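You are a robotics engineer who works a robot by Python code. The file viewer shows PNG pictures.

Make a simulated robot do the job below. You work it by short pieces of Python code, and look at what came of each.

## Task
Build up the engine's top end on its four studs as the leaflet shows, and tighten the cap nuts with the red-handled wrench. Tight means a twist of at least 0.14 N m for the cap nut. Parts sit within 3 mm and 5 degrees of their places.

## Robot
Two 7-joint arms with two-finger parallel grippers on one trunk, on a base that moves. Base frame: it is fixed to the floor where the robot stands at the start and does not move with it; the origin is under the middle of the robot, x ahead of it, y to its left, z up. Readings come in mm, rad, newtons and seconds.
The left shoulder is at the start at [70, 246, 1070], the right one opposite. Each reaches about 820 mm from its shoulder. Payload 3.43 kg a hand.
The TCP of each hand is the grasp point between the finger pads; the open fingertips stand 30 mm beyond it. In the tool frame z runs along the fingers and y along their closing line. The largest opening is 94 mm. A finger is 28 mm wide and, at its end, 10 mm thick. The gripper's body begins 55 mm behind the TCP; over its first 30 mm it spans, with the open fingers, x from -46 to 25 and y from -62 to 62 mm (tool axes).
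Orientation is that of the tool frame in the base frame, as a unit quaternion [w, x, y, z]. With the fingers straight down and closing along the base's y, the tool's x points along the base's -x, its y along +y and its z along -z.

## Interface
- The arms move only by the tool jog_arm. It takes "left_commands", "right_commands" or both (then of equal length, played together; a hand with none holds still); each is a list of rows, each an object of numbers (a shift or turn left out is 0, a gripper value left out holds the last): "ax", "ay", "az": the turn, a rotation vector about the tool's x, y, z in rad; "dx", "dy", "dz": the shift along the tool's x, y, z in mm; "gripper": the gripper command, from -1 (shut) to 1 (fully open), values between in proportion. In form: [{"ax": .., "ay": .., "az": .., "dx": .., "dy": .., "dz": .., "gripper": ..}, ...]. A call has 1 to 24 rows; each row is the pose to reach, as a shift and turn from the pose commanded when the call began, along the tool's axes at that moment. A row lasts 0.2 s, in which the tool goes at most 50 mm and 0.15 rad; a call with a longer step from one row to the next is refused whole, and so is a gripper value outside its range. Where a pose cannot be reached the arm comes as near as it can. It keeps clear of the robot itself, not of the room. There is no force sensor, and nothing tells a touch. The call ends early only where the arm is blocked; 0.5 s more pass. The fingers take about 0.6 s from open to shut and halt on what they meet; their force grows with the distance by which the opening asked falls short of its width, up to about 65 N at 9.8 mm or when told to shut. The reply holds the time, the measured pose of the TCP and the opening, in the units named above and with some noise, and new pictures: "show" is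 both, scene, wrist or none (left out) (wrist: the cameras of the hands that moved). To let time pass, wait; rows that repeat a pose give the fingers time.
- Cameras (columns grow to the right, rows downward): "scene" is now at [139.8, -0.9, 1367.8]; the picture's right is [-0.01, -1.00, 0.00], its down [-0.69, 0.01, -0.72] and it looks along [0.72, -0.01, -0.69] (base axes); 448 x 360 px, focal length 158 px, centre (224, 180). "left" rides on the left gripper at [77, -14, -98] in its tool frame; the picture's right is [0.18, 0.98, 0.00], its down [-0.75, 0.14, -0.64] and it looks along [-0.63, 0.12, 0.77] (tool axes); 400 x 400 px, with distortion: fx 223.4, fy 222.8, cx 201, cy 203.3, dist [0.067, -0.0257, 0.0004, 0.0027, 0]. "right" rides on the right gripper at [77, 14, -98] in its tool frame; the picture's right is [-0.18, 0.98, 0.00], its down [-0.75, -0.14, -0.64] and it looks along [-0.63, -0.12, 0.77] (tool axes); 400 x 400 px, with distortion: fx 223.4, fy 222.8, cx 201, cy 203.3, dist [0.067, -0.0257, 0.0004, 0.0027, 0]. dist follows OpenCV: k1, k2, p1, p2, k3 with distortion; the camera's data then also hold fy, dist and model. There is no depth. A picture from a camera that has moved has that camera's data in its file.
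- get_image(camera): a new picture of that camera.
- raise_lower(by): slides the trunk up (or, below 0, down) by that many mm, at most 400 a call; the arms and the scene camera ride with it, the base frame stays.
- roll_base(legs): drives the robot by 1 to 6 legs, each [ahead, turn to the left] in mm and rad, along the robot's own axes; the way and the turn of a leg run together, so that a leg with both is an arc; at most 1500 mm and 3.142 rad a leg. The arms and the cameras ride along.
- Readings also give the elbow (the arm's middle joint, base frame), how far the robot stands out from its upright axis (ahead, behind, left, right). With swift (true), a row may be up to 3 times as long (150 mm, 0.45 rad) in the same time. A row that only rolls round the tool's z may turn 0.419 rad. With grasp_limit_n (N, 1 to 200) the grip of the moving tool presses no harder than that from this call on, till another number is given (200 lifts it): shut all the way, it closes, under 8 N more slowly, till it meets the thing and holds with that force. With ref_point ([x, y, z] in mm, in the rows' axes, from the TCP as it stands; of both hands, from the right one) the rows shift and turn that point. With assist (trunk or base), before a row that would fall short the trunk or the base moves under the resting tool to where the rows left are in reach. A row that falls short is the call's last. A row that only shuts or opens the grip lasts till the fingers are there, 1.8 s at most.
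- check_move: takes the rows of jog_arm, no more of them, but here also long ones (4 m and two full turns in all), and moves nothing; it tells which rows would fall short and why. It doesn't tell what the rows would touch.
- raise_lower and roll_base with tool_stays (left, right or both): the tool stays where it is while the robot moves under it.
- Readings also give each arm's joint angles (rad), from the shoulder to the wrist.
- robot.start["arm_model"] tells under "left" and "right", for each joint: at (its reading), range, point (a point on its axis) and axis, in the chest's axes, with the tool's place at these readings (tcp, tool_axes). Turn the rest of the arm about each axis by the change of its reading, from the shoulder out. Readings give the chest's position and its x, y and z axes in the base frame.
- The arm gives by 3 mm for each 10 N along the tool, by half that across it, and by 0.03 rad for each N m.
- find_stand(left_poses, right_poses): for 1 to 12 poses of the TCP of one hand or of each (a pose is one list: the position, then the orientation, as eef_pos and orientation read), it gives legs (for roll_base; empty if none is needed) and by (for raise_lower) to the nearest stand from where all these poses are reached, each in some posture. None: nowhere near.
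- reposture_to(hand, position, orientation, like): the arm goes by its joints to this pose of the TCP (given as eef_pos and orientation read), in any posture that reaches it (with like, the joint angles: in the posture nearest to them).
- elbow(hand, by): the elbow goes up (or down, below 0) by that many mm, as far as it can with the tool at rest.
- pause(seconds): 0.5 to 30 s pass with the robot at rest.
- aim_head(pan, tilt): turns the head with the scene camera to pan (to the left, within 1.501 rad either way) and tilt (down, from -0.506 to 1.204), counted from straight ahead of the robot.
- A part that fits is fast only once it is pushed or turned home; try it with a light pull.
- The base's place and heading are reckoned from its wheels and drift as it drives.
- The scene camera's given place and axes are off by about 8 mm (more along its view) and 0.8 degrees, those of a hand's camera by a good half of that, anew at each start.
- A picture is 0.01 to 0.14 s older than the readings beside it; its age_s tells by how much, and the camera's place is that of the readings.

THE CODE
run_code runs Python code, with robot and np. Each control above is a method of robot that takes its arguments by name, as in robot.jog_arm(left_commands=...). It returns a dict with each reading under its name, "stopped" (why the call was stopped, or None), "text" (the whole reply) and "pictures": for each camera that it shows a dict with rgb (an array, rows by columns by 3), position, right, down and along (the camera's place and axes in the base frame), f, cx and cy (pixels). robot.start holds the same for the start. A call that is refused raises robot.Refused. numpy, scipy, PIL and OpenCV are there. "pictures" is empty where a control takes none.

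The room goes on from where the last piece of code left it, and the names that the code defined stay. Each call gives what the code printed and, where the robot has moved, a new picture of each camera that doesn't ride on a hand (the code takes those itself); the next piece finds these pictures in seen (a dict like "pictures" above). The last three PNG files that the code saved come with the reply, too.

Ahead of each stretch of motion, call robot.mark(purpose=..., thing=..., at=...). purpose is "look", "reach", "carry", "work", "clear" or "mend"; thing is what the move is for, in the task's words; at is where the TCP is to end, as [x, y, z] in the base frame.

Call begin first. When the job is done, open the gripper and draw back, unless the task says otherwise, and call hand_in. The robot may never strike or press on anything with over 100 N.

Request:
begin()

```text
The code runs in /workdir/runs/start0.
t: 0.0
left_eef_pos: [390.4, 165.9, 1175.9]
left_orientation: [0.001, -0.001, 1.0, 0.0]
left_width: 94.2
left_joint angles: [2.733, 0.696, 1.063, 1.765, 1.679, 2.18, -2.986]
left_elbow: [178.3, 410.6, 1282.9]
right_eef_pos: [394.4, -154.8, 1177.1]
right_orientation: [0.0, 0.0, 1.0, -0.001]
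right_width: 94.1
right_joint angles: [2.709, 0.668, 1.086, 1.742, 1.681, 2.175, -2.972]
right_elbow: [185.9, -405.4, 1283.5]
trunk travel left (down, up): [-650.0, 190.0]
robot x, y, heading: [-4.4, -0.8, 0.003]
stands out: [450.0, 272.0, 489.0, 482.0]
chest position: [0.3, 0.6, 1070.5]
chest axes: [[1.0, 0.0, -0.0001], [0.0, 1.0, 0.0], [0.0001, 0.0, 1.0]]
head pan, tilt: [-0.01, 0.766]
at 0 s; pictures: scene
```

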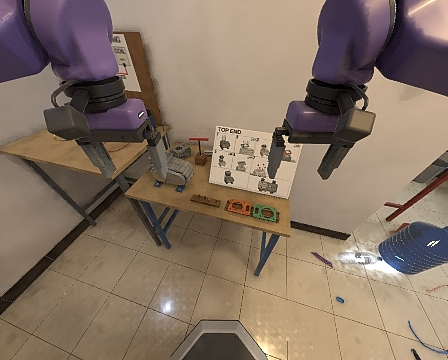

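```python
from PIL import Image
import cv2, json
print(robot.start.keys())
for k,v in robot.start.items():
    if k not in('pictures','text'): print(k, v)
def save(p,name,scale=1,crop=None):
    a=p['rgb'] if isinstance(p,dict) else p
    im=Image.fromarray(np.asarray(a).astype(np.uint8))
    if crop: im=im.crop(crop)
    if scale!=1: im=im.resize((int(im.width*scale),int(im.height*scale)),Image.LANCZOS)
    im.save(name)
r=robot.get_image(camera='scene'); ps=r['pictures']['scene']
print({k:v for k,v in ps.items() if k!='rgb'})
save(ps,'s.png',6,(120,110,310,250))
r=robot.get_image(camera='left'); pl=r['pictures']['left']; save(pl,'l.png',2)
print({k:v for k,v in pl.items() if k!='rgb'})
r=robot.get_image(camera='right'); pr=r['pictures']['right']; save(pr,'r.png',2)
```

```text
dict_keys(['stopped', 'text', 't', 'left_eef_pos', 'left_orientation', 'left_width', 'left_joint angles', 'left_elbow', 'right_eef_pos', 'right_orientation', 'right_width', 'right_joint angles', 'right_elbow', 'trunk travel left (down, up)', 'robot x, y, heading', 'stands out', 'chest position', 'chest axes', 'head pan, tilt', 'pictures', 'arm_model'])
stopped None
t 0.0
left_eef_pos [390.4, 165.9, 1175.9]
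left_orientation [0.001, -0.001, 1.0, 0.0]
left_width 94.2
left_joint angles [2.733, 0.696, 1.063, 1.765, 1.679, 2.18, -2.986]
left_elbow [178.3, 410.6, 1282.9]
right_eef_pos [394.4, -154.8, 1177.1]
right_orientation [0.0, 0.0, 1.0, -0.001]
right_width 94.1
right_joint angles [2.709, 0.668, 1.086, 1.742, 1.681, 2.175, -2.972]
right_elbow [185.9, -405.4, 1283.5]
trunk travel left (down, up) [-650.0, 190.0]
robot x, y, heading [-4.4, -0.8, 0.003]
stands out [450.0, 272.0, 489.0, 482.0]
chest position [0.3, 0.6, 1070.5]
chest axes [[1.0, 0.0, -0.0001], [0.0, 1.0, 0.0], [0.0001, 0.0, 1.0]]
head pan, tilt [-0.01, 0.766]
arm_model {'left': {'at': [2.73371, 0.69621, 1.06308, 1.76523, 1.67831, 2.17957, -2.98556], 'range': [[-1.15192, 2.96706], [-0.40143, 2.56563], [-2.56563, 2.56563], [0.03491, 2.51327], [-2.86234, 2.86234], [-2.86234, 2.86234], [-3.00197, 3.00197]], 'point': [[69.9, 177.1, 0.1], [69.9, 246.3, 0.1], [96.3, 302.0, 61.3], [177.8, 412.1, 213.6], [254.4, 343.2, 255.1], [390.3, 165.4, 295.9], [390.3, 165.4, 240.9]], 'axis': [[0.0, -1.0, 0.0], [-0.918, 0.0, 0.3966], [-0.3043, -0.6413, -0.7044], [0.6785, 0.373, -0.6328], [-0.5972, 0.7818, -0.1795], [0.1326, 0.8559, 0.4999], [-0.0009, 0.0004, 1.0]], 'slides': [False, False, False, False, False, False, False], 'tcp': [390.4, 165.3, 105.9], 'tool_axes': [[-1.0, -0.0017, -0.0009], [-0.0017, 1.0, -0.0004], [0.0009, -0.0004, -1.0]]}, 'right': {'at': [2.70805, 0.66776, 1.08647, 1.74149, 1.68145, 2.17538, -2.9716], 'range': [[-1.15192, 2.96706], [-0.40143, 2.56563], [-2.56563, 2.56563], [0.03491, 2.51327], [-2.86234, 2.86234], [-2.86234, 2.86234], [-3.00197, 3.00197]], 'point': [[69.9, -177.1, 0.1], [69.9, -246.3, 0.1], [98.5, -300.1, 62.0], [184.7, -405.0, 215.4], [260.5, -335.0, 256.6], [394.1, -155.3, 296.7], [394.1, -155.3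, 241.7]], 'axis': [[0.0, -1.0, 0.0], [0.9075, 0.0, -0.42], [0.3298, -0.6192, 0.7126], [-0.6821, 0.3656, 0.6333], [0.5872, 0.79, 0.1764], [-0.1465, 0.8537, -0.4997], [0.0, 0.0005, -1.0]], 'slides': [False, False, False, False, False, False, False], 'tcp': [394.1, -155.2, 106.7], 'tool_axes': [[-1.0, -0.0001, 0.0], [-0.0001, 1.0, 0.0005], [0.0, 0.0005, -1.0]]}}
{'position': array([ 1.3980e+02, -9.0000e-01,  1.3678e+03]), 'right': array([-0.0098, -1.    ,  0.    ]), 'down': array([-0.6937,  0.0068, -0.7202]), 'along': array([ 0.7202, -0.0071, -0.6937]), 'f': 158.5, 'cx': 224.0, 'cy': 180.0, 'age_s': 0.047}
{'position': array([ 314.4,  151. , 1274.8]), 'right': array([-1.851e-01,  9.827e-01, -5.000e-04]), 'down': array([0.7533, 0.1422, 0.6421]), 'along': array([ 0.6311,  0.1184, -0.7666]), 'f': 223.4, 'cx': 201.0, 'cy': 203.3, 'fy': 222.8, 'dist': array([ 0.067 , -0.0257,  0.0004,  0.0027,  0.    ]), 'model': 'radial', 'age_s': 0.02}
at 0 s; pictures: s.png, l.png, r.png
```

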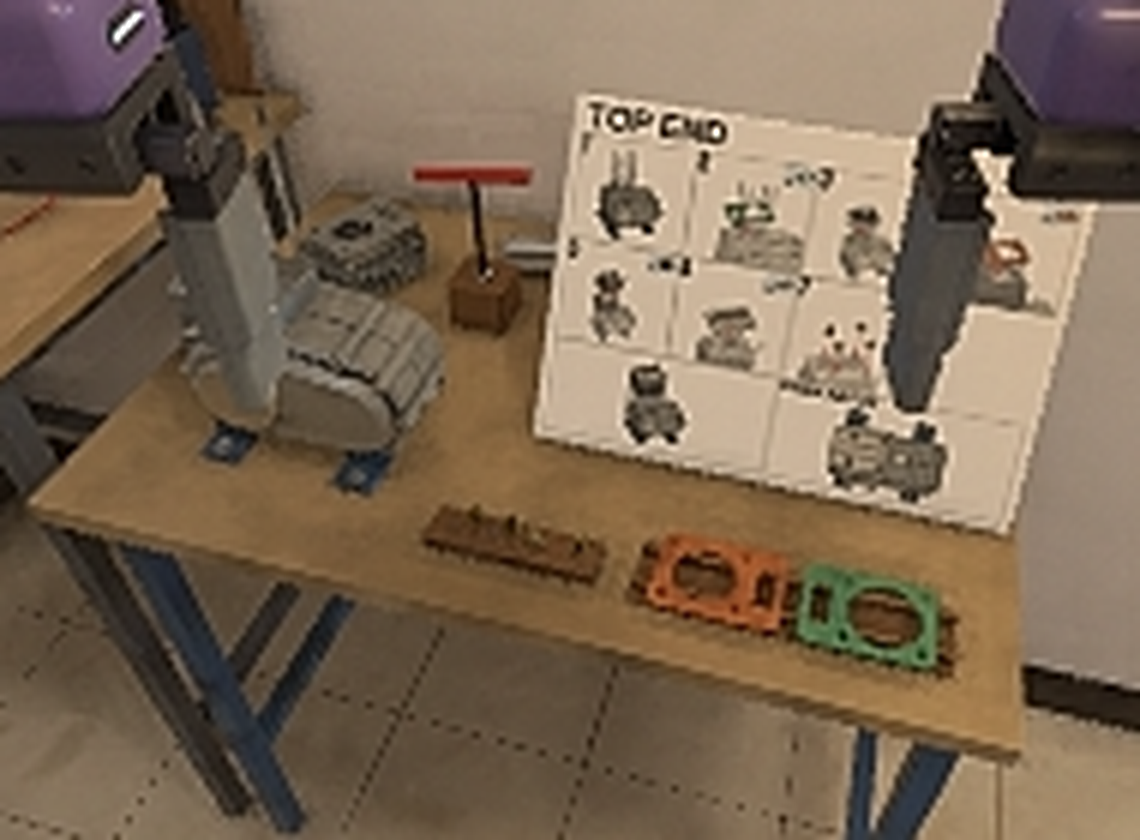

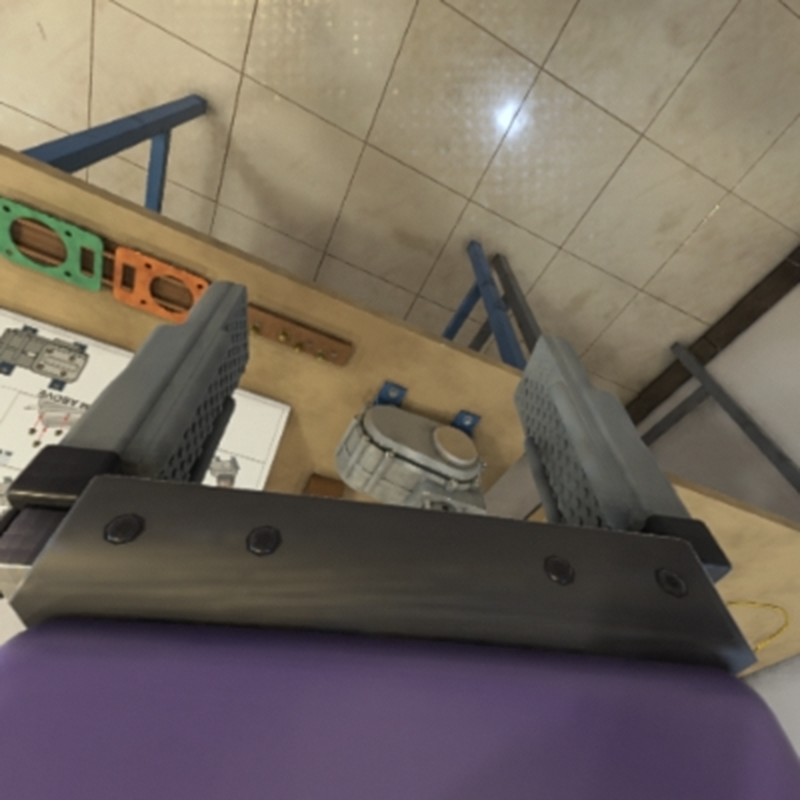

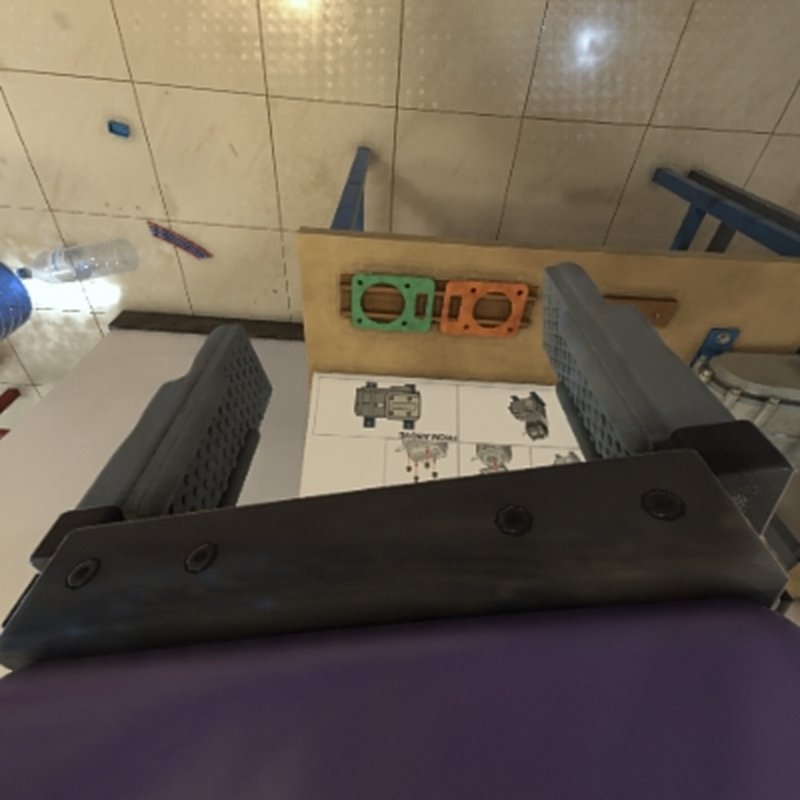

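```python
from scipy.spatial.transform import Rotation as Rot
from scipy.optimize import least_squares
def KD(p):
    K=np.array([[p['f'],0,p['cx']],[0,p.get('fy',p['f']),p['cy']],[0,0,1.]])
    D=np.array(p.get('dist',np.zeros(5)),float)
    return K,D
def CR(p): return np.array([p['right'],p['down'],p['along']],float).T
def ray(p,uv):
    K,D=KD(p)
    n=cv2.undistortPoints(np.array([[uv]],float),K,D)[0,0]
    d=CR(p)@np.array([n[0],n[1],1.]); return np.array(p['position'],float), d/np.linalg.norm(d)
def proj(p,X):
    K,D=KD(p); X=np.atleast_2d(np.array(X,float))
    Xc=(X-np.array(p['position']))@CR(p)
    uv,_=cv2.projectPoints(Xc,np.zeros(3),np.zeros(3),K,D); return uv[:,0,:]
def tri(obs):
    A=np.zeros((3,3));b=np.zeros(3)
    for p,uv in obs:
        o,d=ray(p,uv); M=np.eye(3)-np.outer(d,d); A+=M;b+=M@o
    X=np.linalg.solve(A,b)
    return X,[np.round(proj(p,X)[0]-np.array(uv),1) for p,uv in obs]
def onz(p,uv,z):
    o,d=ray(p,uv); return o+d*(z-o[2])/d[2]
np.set_printoptions(precision=2,suppress=True,linewidth=160)
S=lambda x,y:(x/6+120-.5,y/6+110-.5)
H=lambda x,y:(x/2-.5,y/2-.5)
print('green',tri([(ps,S(885,615)),(pr,H(382,301)),(pl,H(42,245))]))
print('orange',tri([(ps,S(705,575)),(pr,H(492,308)),(pl,H(172,293))]))
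print('corner',tri([(ps,S(1020,748)),(pr,H(299,230))]))
print('foot',tri([(ps,S(360,472)),(pr,H(722,340)),(pl,H(393,393))]))
print('foot2',tri([(ps,S(230,443)),(pl,H(467,421))]))
print('leaflet L',tri([(ps,S(533,437)),(pl,H(291,406))]))
print('leaflet R',tri([(ps,S(1005,532)),(pr,H(313,373))]))
for z in (700,750):
  print(z,[onz(ps,S(*u),z) for u in [(30,505),(1020,748),(1020,540),(335,190)]])
```

```text
green (array([ 572.66, -213.31,  749.69]), [array([ 1.5, -1.4]), array([1.7, 1.4]), array([ 2.1, -4.1])])
orange (array([604.77, -76.4 , 756.07]), [array([ 1.8, -0.8]), array([2. , 1.1]), array([ 2.2, -2.6])])
corner (array([ 484.87, -305.8 ,  687.81]), [array([0.7, 0.3]), array([1.1, 0.5])])
foot (array([714.18, 217.24, 753.46]), [array([2.2, 0.4]), array([3. , 1.6]), array([ 2.1, -0.9])])
foot2 (array([682.11, 308.75, 831.1 ]), [array([ 0.5, -0.7]), array([ 1. , -1.2])])
leaflet L (array([731.62,  73.01, 790.13]), [array([ 0.4, -1.2]), array([ 1. , -2.1])])
leaflet R (array([ 718.84, -370.15,  660.29]), [array([0.3, 0.2]), array([0.5, 0.3])])
700 [array([728.73, 548.01, 700.  ]), array([ 480.21, -297.93,  700.  ]), array([ 678.28, -359.01,  700.  ]), array([1292.94,  384.2 ,  700.  ])]
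750 [array([684.64, 506.91, 750.  ]), array([ 454.73, -275.69,  750.  ]), array([ 637.96, -332.2 ,  750.  ]), array([1206.6 ,  355.36,  750.  ])]
at 0 s; pictures: none, as the robot has not moved
```

```python
z=745
A=onz(ps,S(1020,748),z);B=onz(ps,S(30,505),z)
for nm,p,u in [('r',pr,[(299,230),(790,257)]),('l',pl,[(5,148),(520,370)])]:
    a,b=[onz(p,H(*x),z) for x in u]; print(nm,a,b,np.degrees(np.arctan2(b[0]-a[0],b[1]-a[1])))
eu=(B-A)/np.linalg.norm(B-A); ev=np.array([eu[1],-eu[0],0]); print(A,B,eu,ev,np.linalg.norm(B-A))
def bv(X): return np.array([(X-A)@eu,(X-A)@ev,X[2]])
for nm,u,zz in [('green',(885,615),755),('orange',(705,575),755),('nuts',(515,545),755),('foot',(360,472),z),('foot2',(230,443),z),('block',(485,320),z),('cyl',(365,270),z+10),('thing',(530,262),z+10),('backL',(335,190),z),('leafL',(533,437),z),('leafR',(1005,532),z)]:
    X=onz(ps,S(*u),zz); print(nm,X,bv(X))
for nm,u in [('legR',(259,275)),('legL',(168,248)),('leg gray',(159,245))]:
    X=onz(ps,u,0); print(nm,X,bv(X))
print('base front',onz(ps,(222,321),250),onz(ps,(222,321),350))
print('robot',bv(np.zeros(3)))
save(ps,'s.png',3)
```

```text
r [ 467.12 -291.93  745.  ] [608.94 260.07 745.  ] 14.409538725600486
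l [ 486.95 -228.96  745.  ] [649.98 384.73 745.  ] 14.876944958171771
[ 457.28 -277.92  745.  ] [689.05 511.02 745.  ] [ 0.28  0.96 -0.  ] [ 0.96 -0.28  0.  ] 822.2798980705624
green [ 561.54 -203.21  755.  ] [101.07  78.98 755.  ]
orange [600.85 -67.6  755.  ] [242.26  78.47 755.  ]
nuts [632.76  86.05 755.  ] [398.67  65.78 755.  ]
foot [725.44 232.61 745.  ] [565.41 113.4  745.  ]
foot2 [763.35 359.77 745.  ] [698.1  113.93 745.  ]
block [945.79 142.21 745.  ] [540.79 350.29 745.  ]
cyl [1024.81  282.58  755.  ] [697.74 386.54 755.  ]
thing [1038.61   99.57  755.  ] [526.04 451.37 755.  ]
backL [1215.24  358.25  745.  ] [824.01 547.92 745.  ]
leafL [768.48  80.32 745.  ] [431.42 197.62 745.  ]
leafR [ 650.72 -324.88  745.  ] [  9.47 198.83 745.  ]
legR [ 507.17 -272.97    0.  ] [18.81 46.47  0.  ]
legL [720.99 475.36   0.  ] [797.07  40.7    0.  ]
leg gray [747.93 560.28   0.  ] [886.13  42.61   0.  ]
base front [226.26   8.79 250.  ] [218.53   7.92 350.  ]
robot [ 137.76 -517.07    0.  ]
at 0 s; pictures: s.png
```

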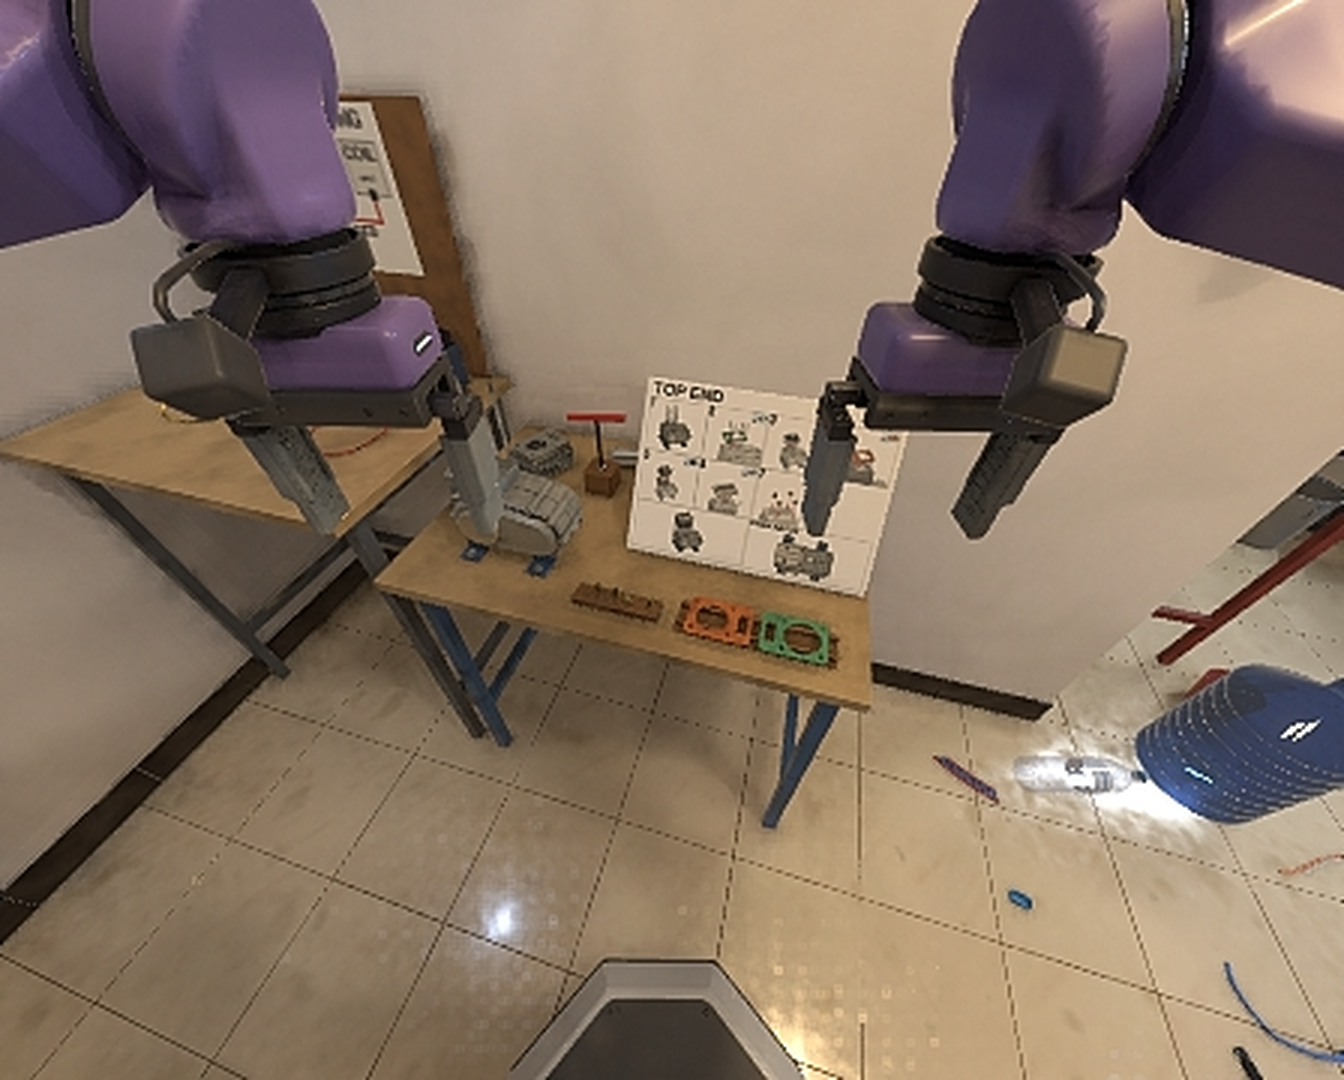

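```python
tx,ty=378,296
h=np.arctan2(ty+0.8,tx+4.4); d=np.hypot(ty+0.8,tx+4.4)
robot.mark(purpose="reach",thing="the engine on the bench",at=[797,45,1177])
r=robot.roll_base(legs=[[0,float(h-0.003)],[float(d),0],[0,float(-0.262-h)]])
print(r['text'])
ps1=r['pictures']['scene']; save(ps1,'s.png',3)
pl1=robot.get_image(camera='left')['pictures']['left']; save(pl1,'l.png',2)
pr1=robot.get_image(camera='right')['pictures']['right']; save(pr1,'r.png',2)
```

```text
t: 7.2
left_eef_pos: [814.0, 352.5, 1175.5]
left_orientation: [-0.001, 0.129, 0.992, -0.001]
left_width: 94.2
left_joint angles: [2.733, 0.696, 1.063, 1.765, 1.677, 2.18, -2.986]
left_elbow: [671.0, 648.1, 1283.7]
right_eef_pos: [734.5, 42.5, 1175.5]
right_orientation: [0.0, 0.13, 0.992, 0.001]
right_width: 94.1
right_joint angles: [2.707, 0.668, 1.087, 1.742, 1.682, 2.175, -2.971]
right_elbow: [464.4, -144.6, 1284.4]
trunk travel left (down, up): [-650.0, 190.0]
robot x, y, heading: [392.2, 291.6, -0.26]
stands out: [450.0, 272.0, 490.0, 482.0]
chest position: [393.7, 293.5, 1070.0]
chest axes: [[0.9662, -0.2579, -0.0001], [0.2579, 0.9662, -0.0005], [0.0002, 0.0005, 1.0]]
head pan, tilt: [-0.01, 0.766]
at 7 s; pictures: scene, s.png, l.png, r.png
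```

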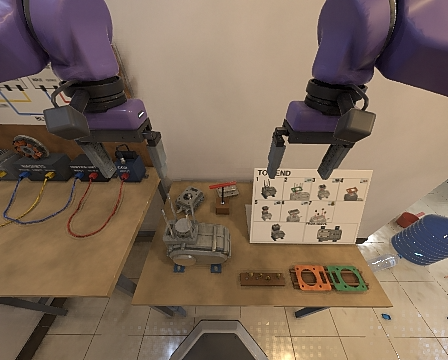

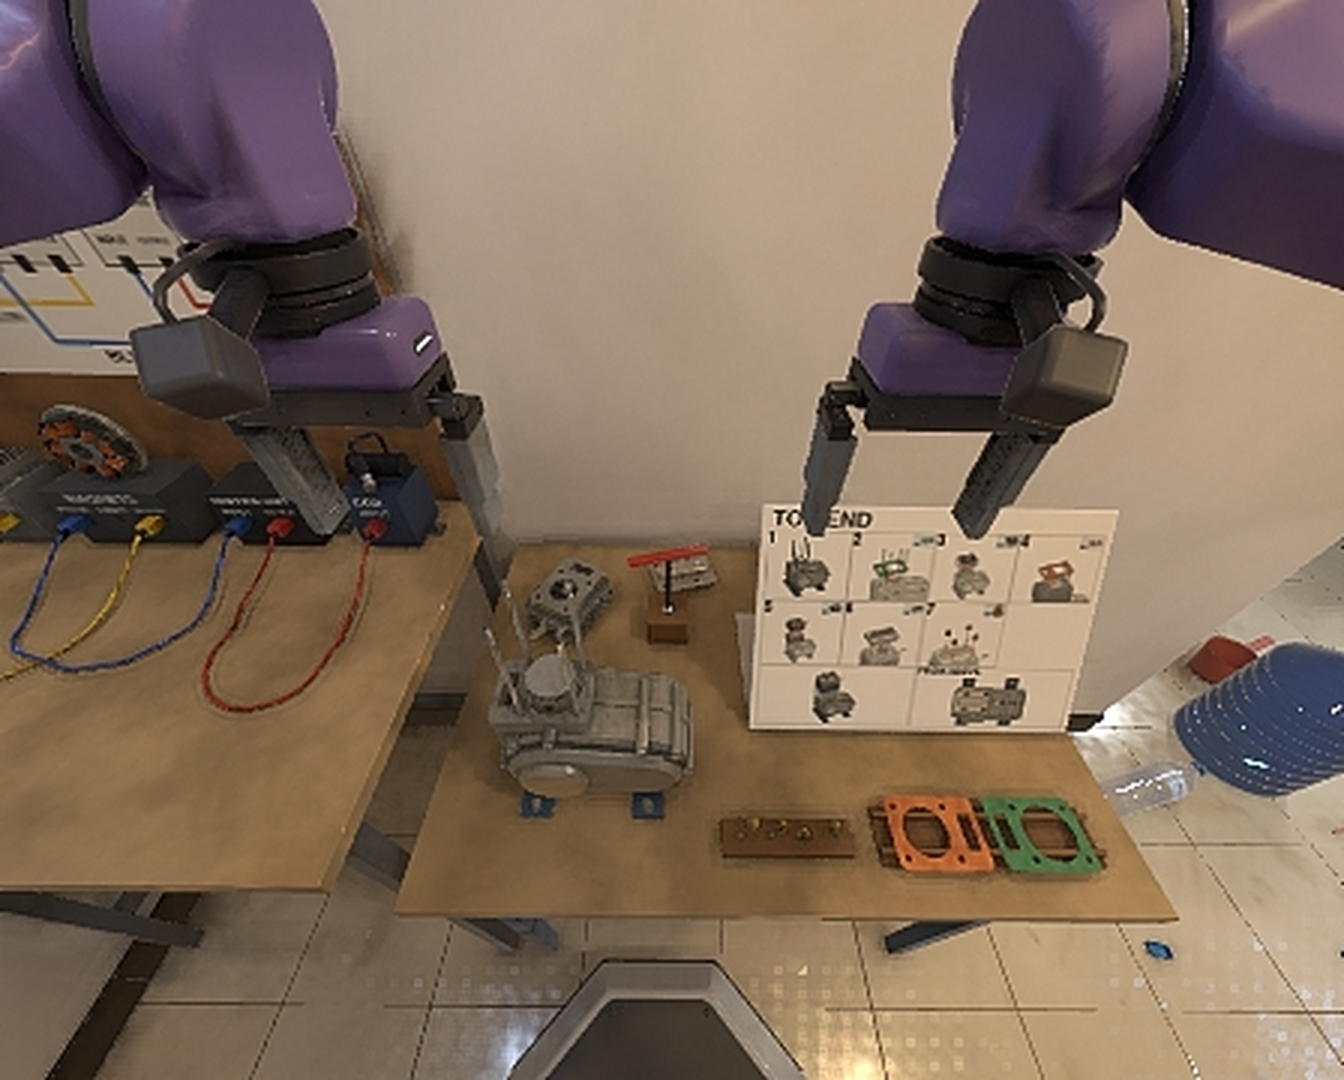

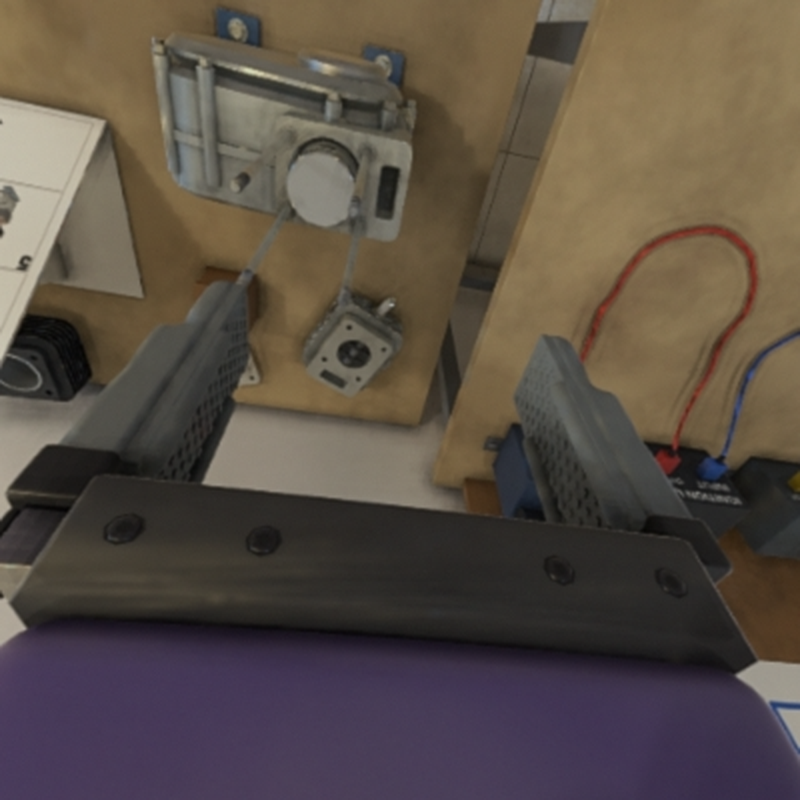

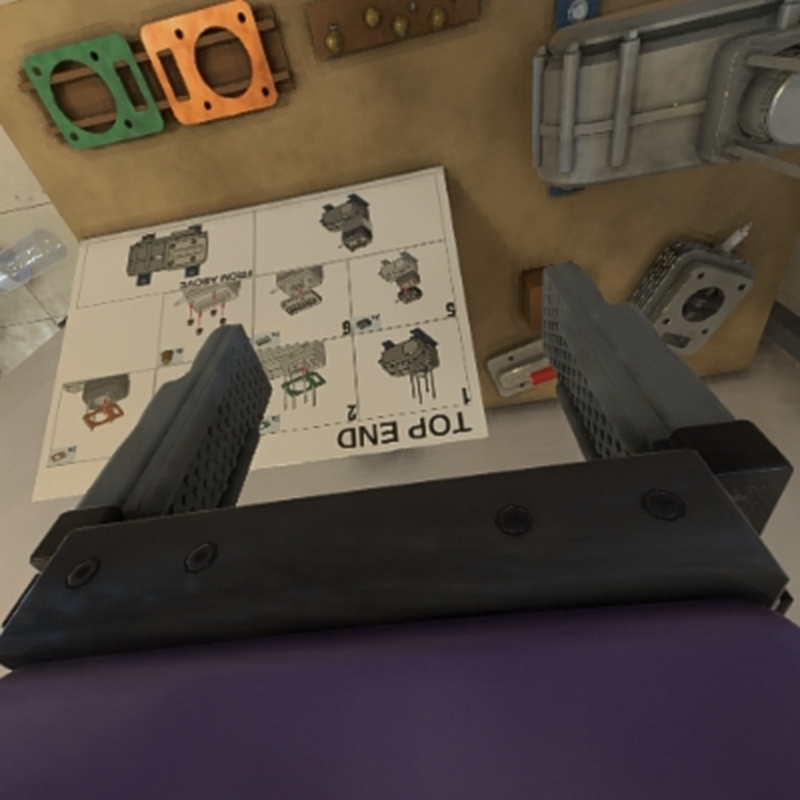

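```python
def shot(cam,n=4):
    ps_=[robot.get_image(camera=cam)['pictures'][cam] for i in range(n)]
    p=dict(ps_[-1]); p['rgb']=np.mean([q['rgb'].astype(float) for q in ps_],0).round().astype(np.uint8)
    for k in('position','right','down','along'): p[k]=np.mean([q[k] for q in ps_],0)
    return p
ps1=shot('scene',8);pl1=shot('left',6);pr1=shot('right',6)
save(ps1,'s.png',9,(245,162,378,248))
save(ps1,'s2.png',9,(150,175,270,290))
save(pr1['rgb'][::-1,::-1],'r.png',5,(150,140,390,330))
```

```text
at 7 s; pictures: s.png, s2.png, r.png
```

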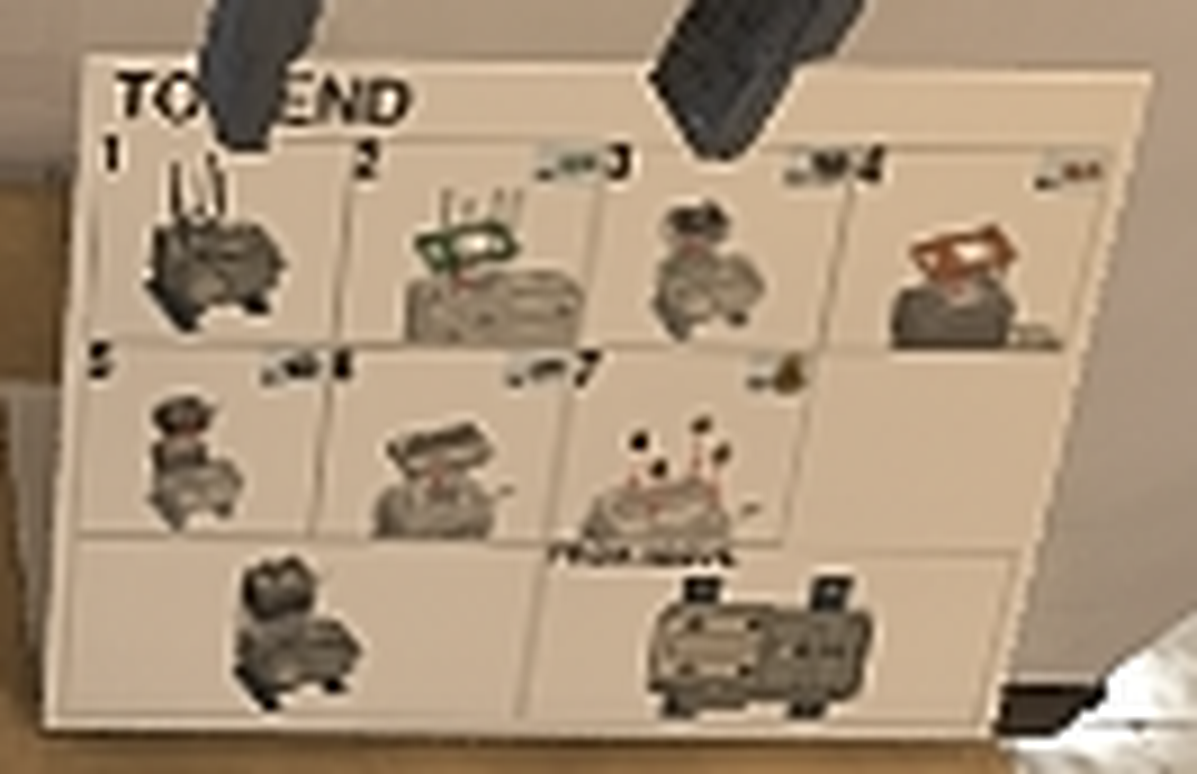

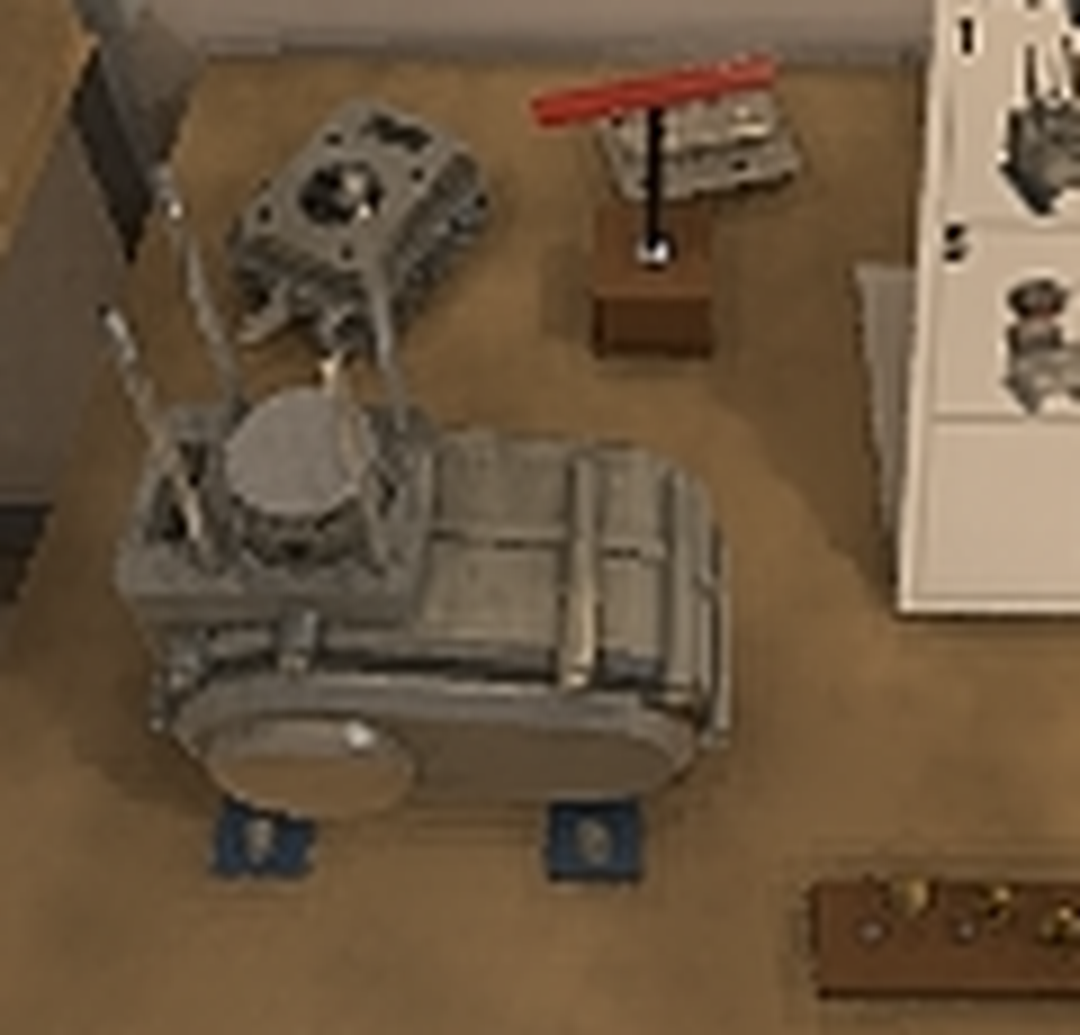

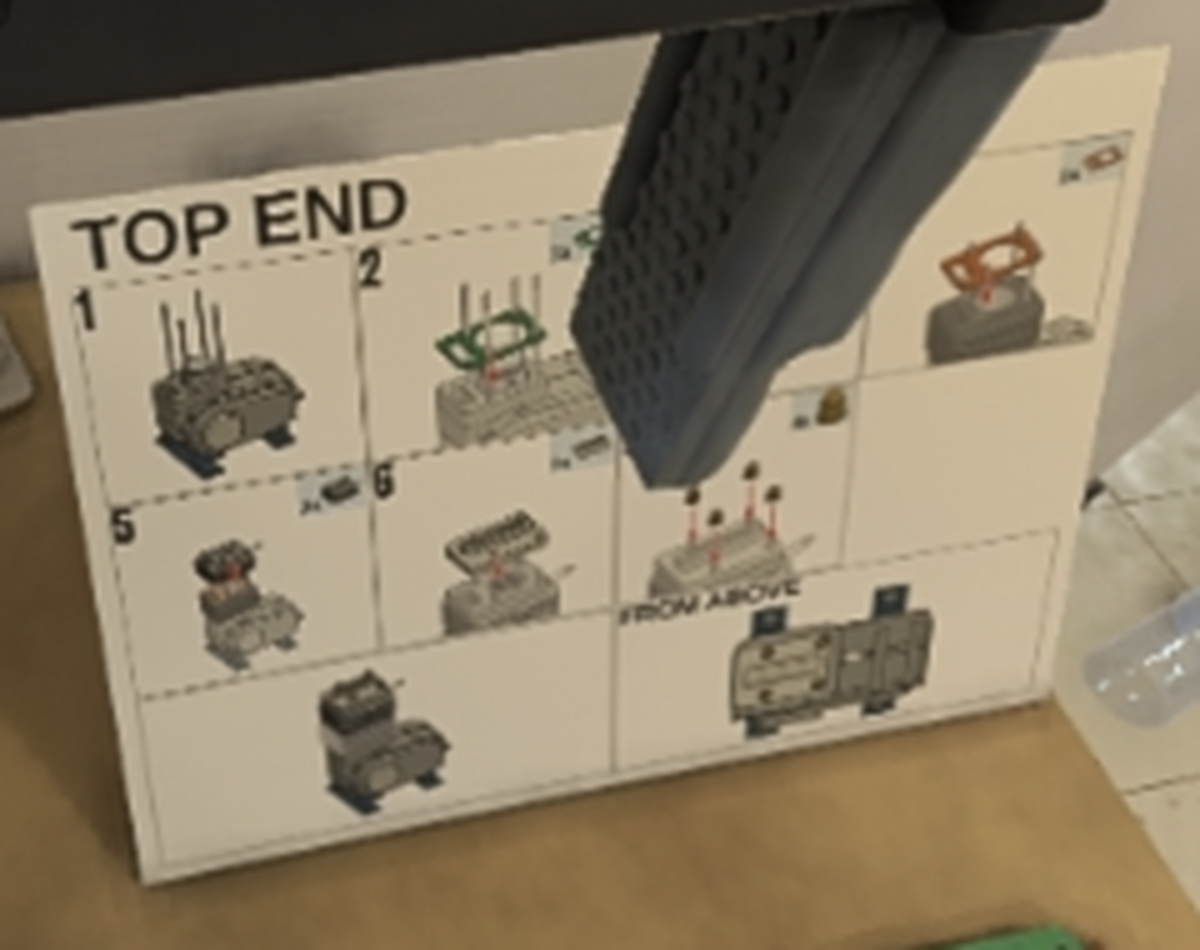

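```python
from PIL import ImageDraw
def zoom(p,name,crop,scale,grid=10,pts=None,gamma=1.0,lines=None):
    a=p['rgb'].astype(float)/255
    a=(a**gamma*255).astype(np.uint8)
    im=Image.fromarray(a).crop(crop); im=im.resize((int(im.width*scale),int(im.height*scale)),Image.BICUBIC)
    d=ImageDraw.Draw(im)
    f=lambda u,v:((u+.5-crop[0])*scale,(v+.5-crop[1])*scale)
    if grid:
        for u in range(-(-crop[0]//grid)*grid,crop[2],grid):
            x=f(u,0)[0]; d.line([(x,0),(x,8)],fill=(255,255,0)); d.text((x+2,8),str(u),fill=(255,255,0))
        for v in range(-(-crop[1]//grid)*grid,crop[3],grid):
            y=f(0,v)[1]; d.line([(0,y),(8,y)],fill=(255,255,0)); d.text((10,y-5),str(v),fill=(255,255,0))
    if pts is not None:
        for u,v in pts:
            x,y=f(u,v); d.line([(x-4,y),(x+4,y)],fill=(255,0,0)); d.line([(x,y-4),(x,y+4)],fill=(255,0,0))
    if lines is not None:
        for L in lines:
            d.line([f(u,v) for u,v in L],fill=(0,255,255))
    im.save(name)
zoom(pl1,'l.png',(60,0,220,160),7,gamma=0.8)
zoom(pl1,'l2.png',(0,120,220,220),6,gamma=0.7)
zoom(pr1,'r.png',(0,0,260,100),5,gamma=0.8)
```

```text
at 7 s; pictures: l.png, l2.png, r.png
```

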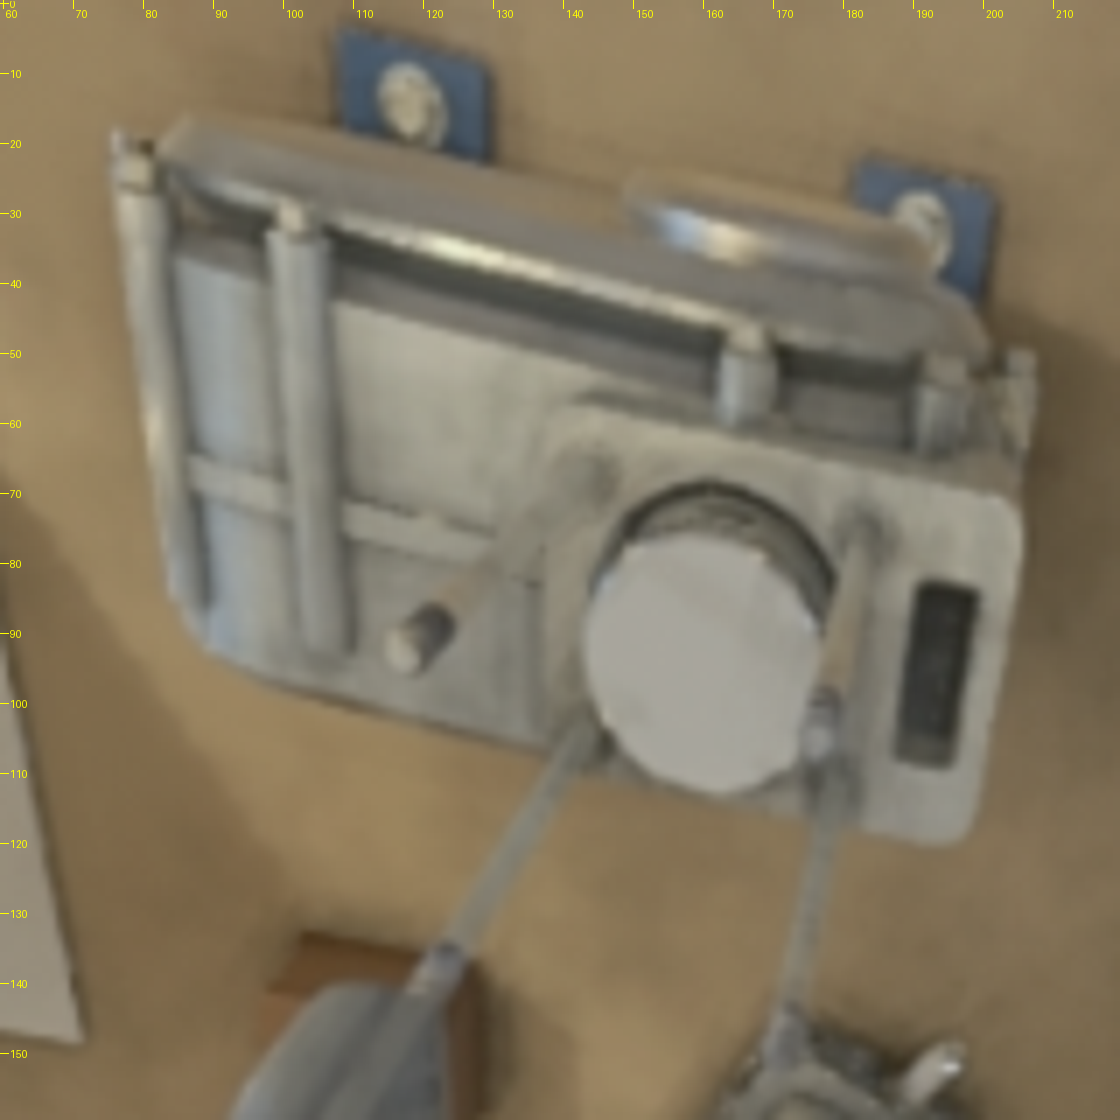

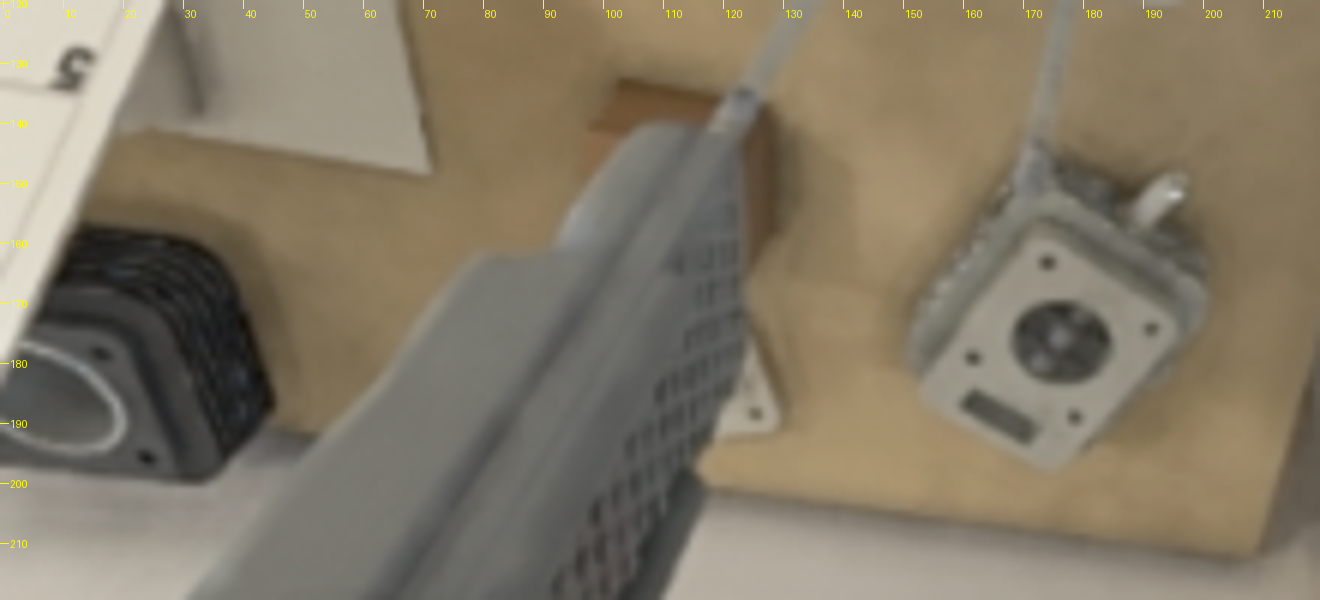

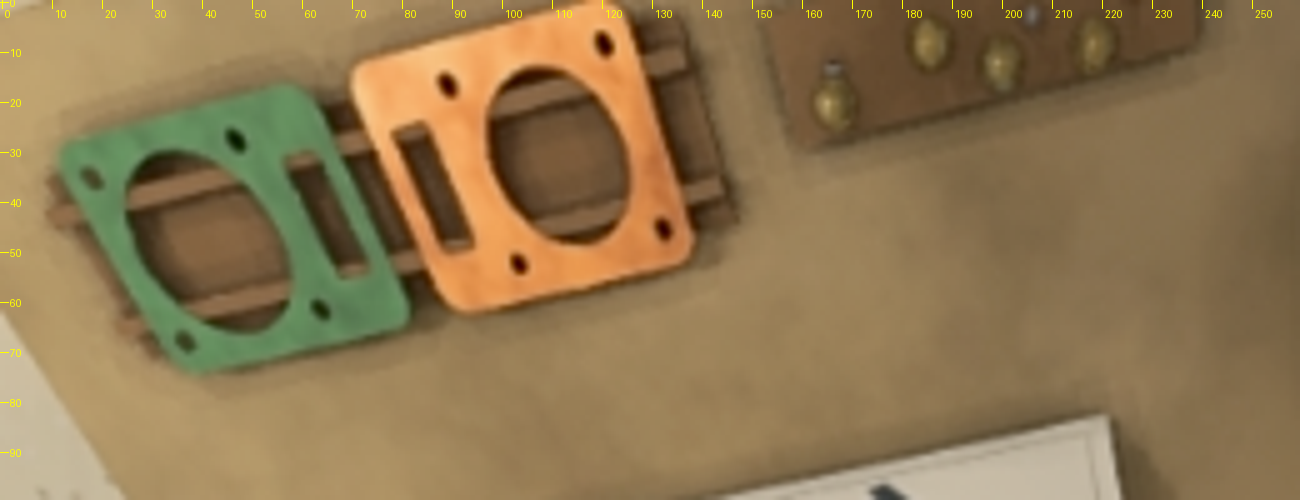

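```python
WO=np.array([392.2,291.6,0.]); WH=-0.26
WR=Rot.from_euler('z',WH).as_matrix()
def toW(X): return (np.array(X,float)-WO)@WR
def toB(X): return np.array(X,float)@WR.T+WO
def pW(p):
    if p.get('W'): return p
    q=dict(p); q['position']=toW(p['position'])
    for k in('right','down','along'): q[k]=np.array(p[k])@WR
    q['W']=True; return q
S1,L1,R1=pW(ps1),pW(pl1),pW(pr1); S0,L0,R0=pW(ps),pW(pl),pW(pr)
zoom(S1,'s.png',(150,175,270,290),9,gamma=0.8)
zoom(S1,'s2.png',(230,250,400,310),8,gamma=0.8)
zoom(R1,'r.png',(230,0,400,210),5.5,gamma=0.8)
print(S1['position'],L1['position'],R1['position'])
```

```text
[ 140.05    1.76 1367.8 ] [ 313.83  153.33 1273.7 ] [ 317.56 -138.83 1273.5 ]
at 7 s; pictures: s.png, s2.png, r.png
```

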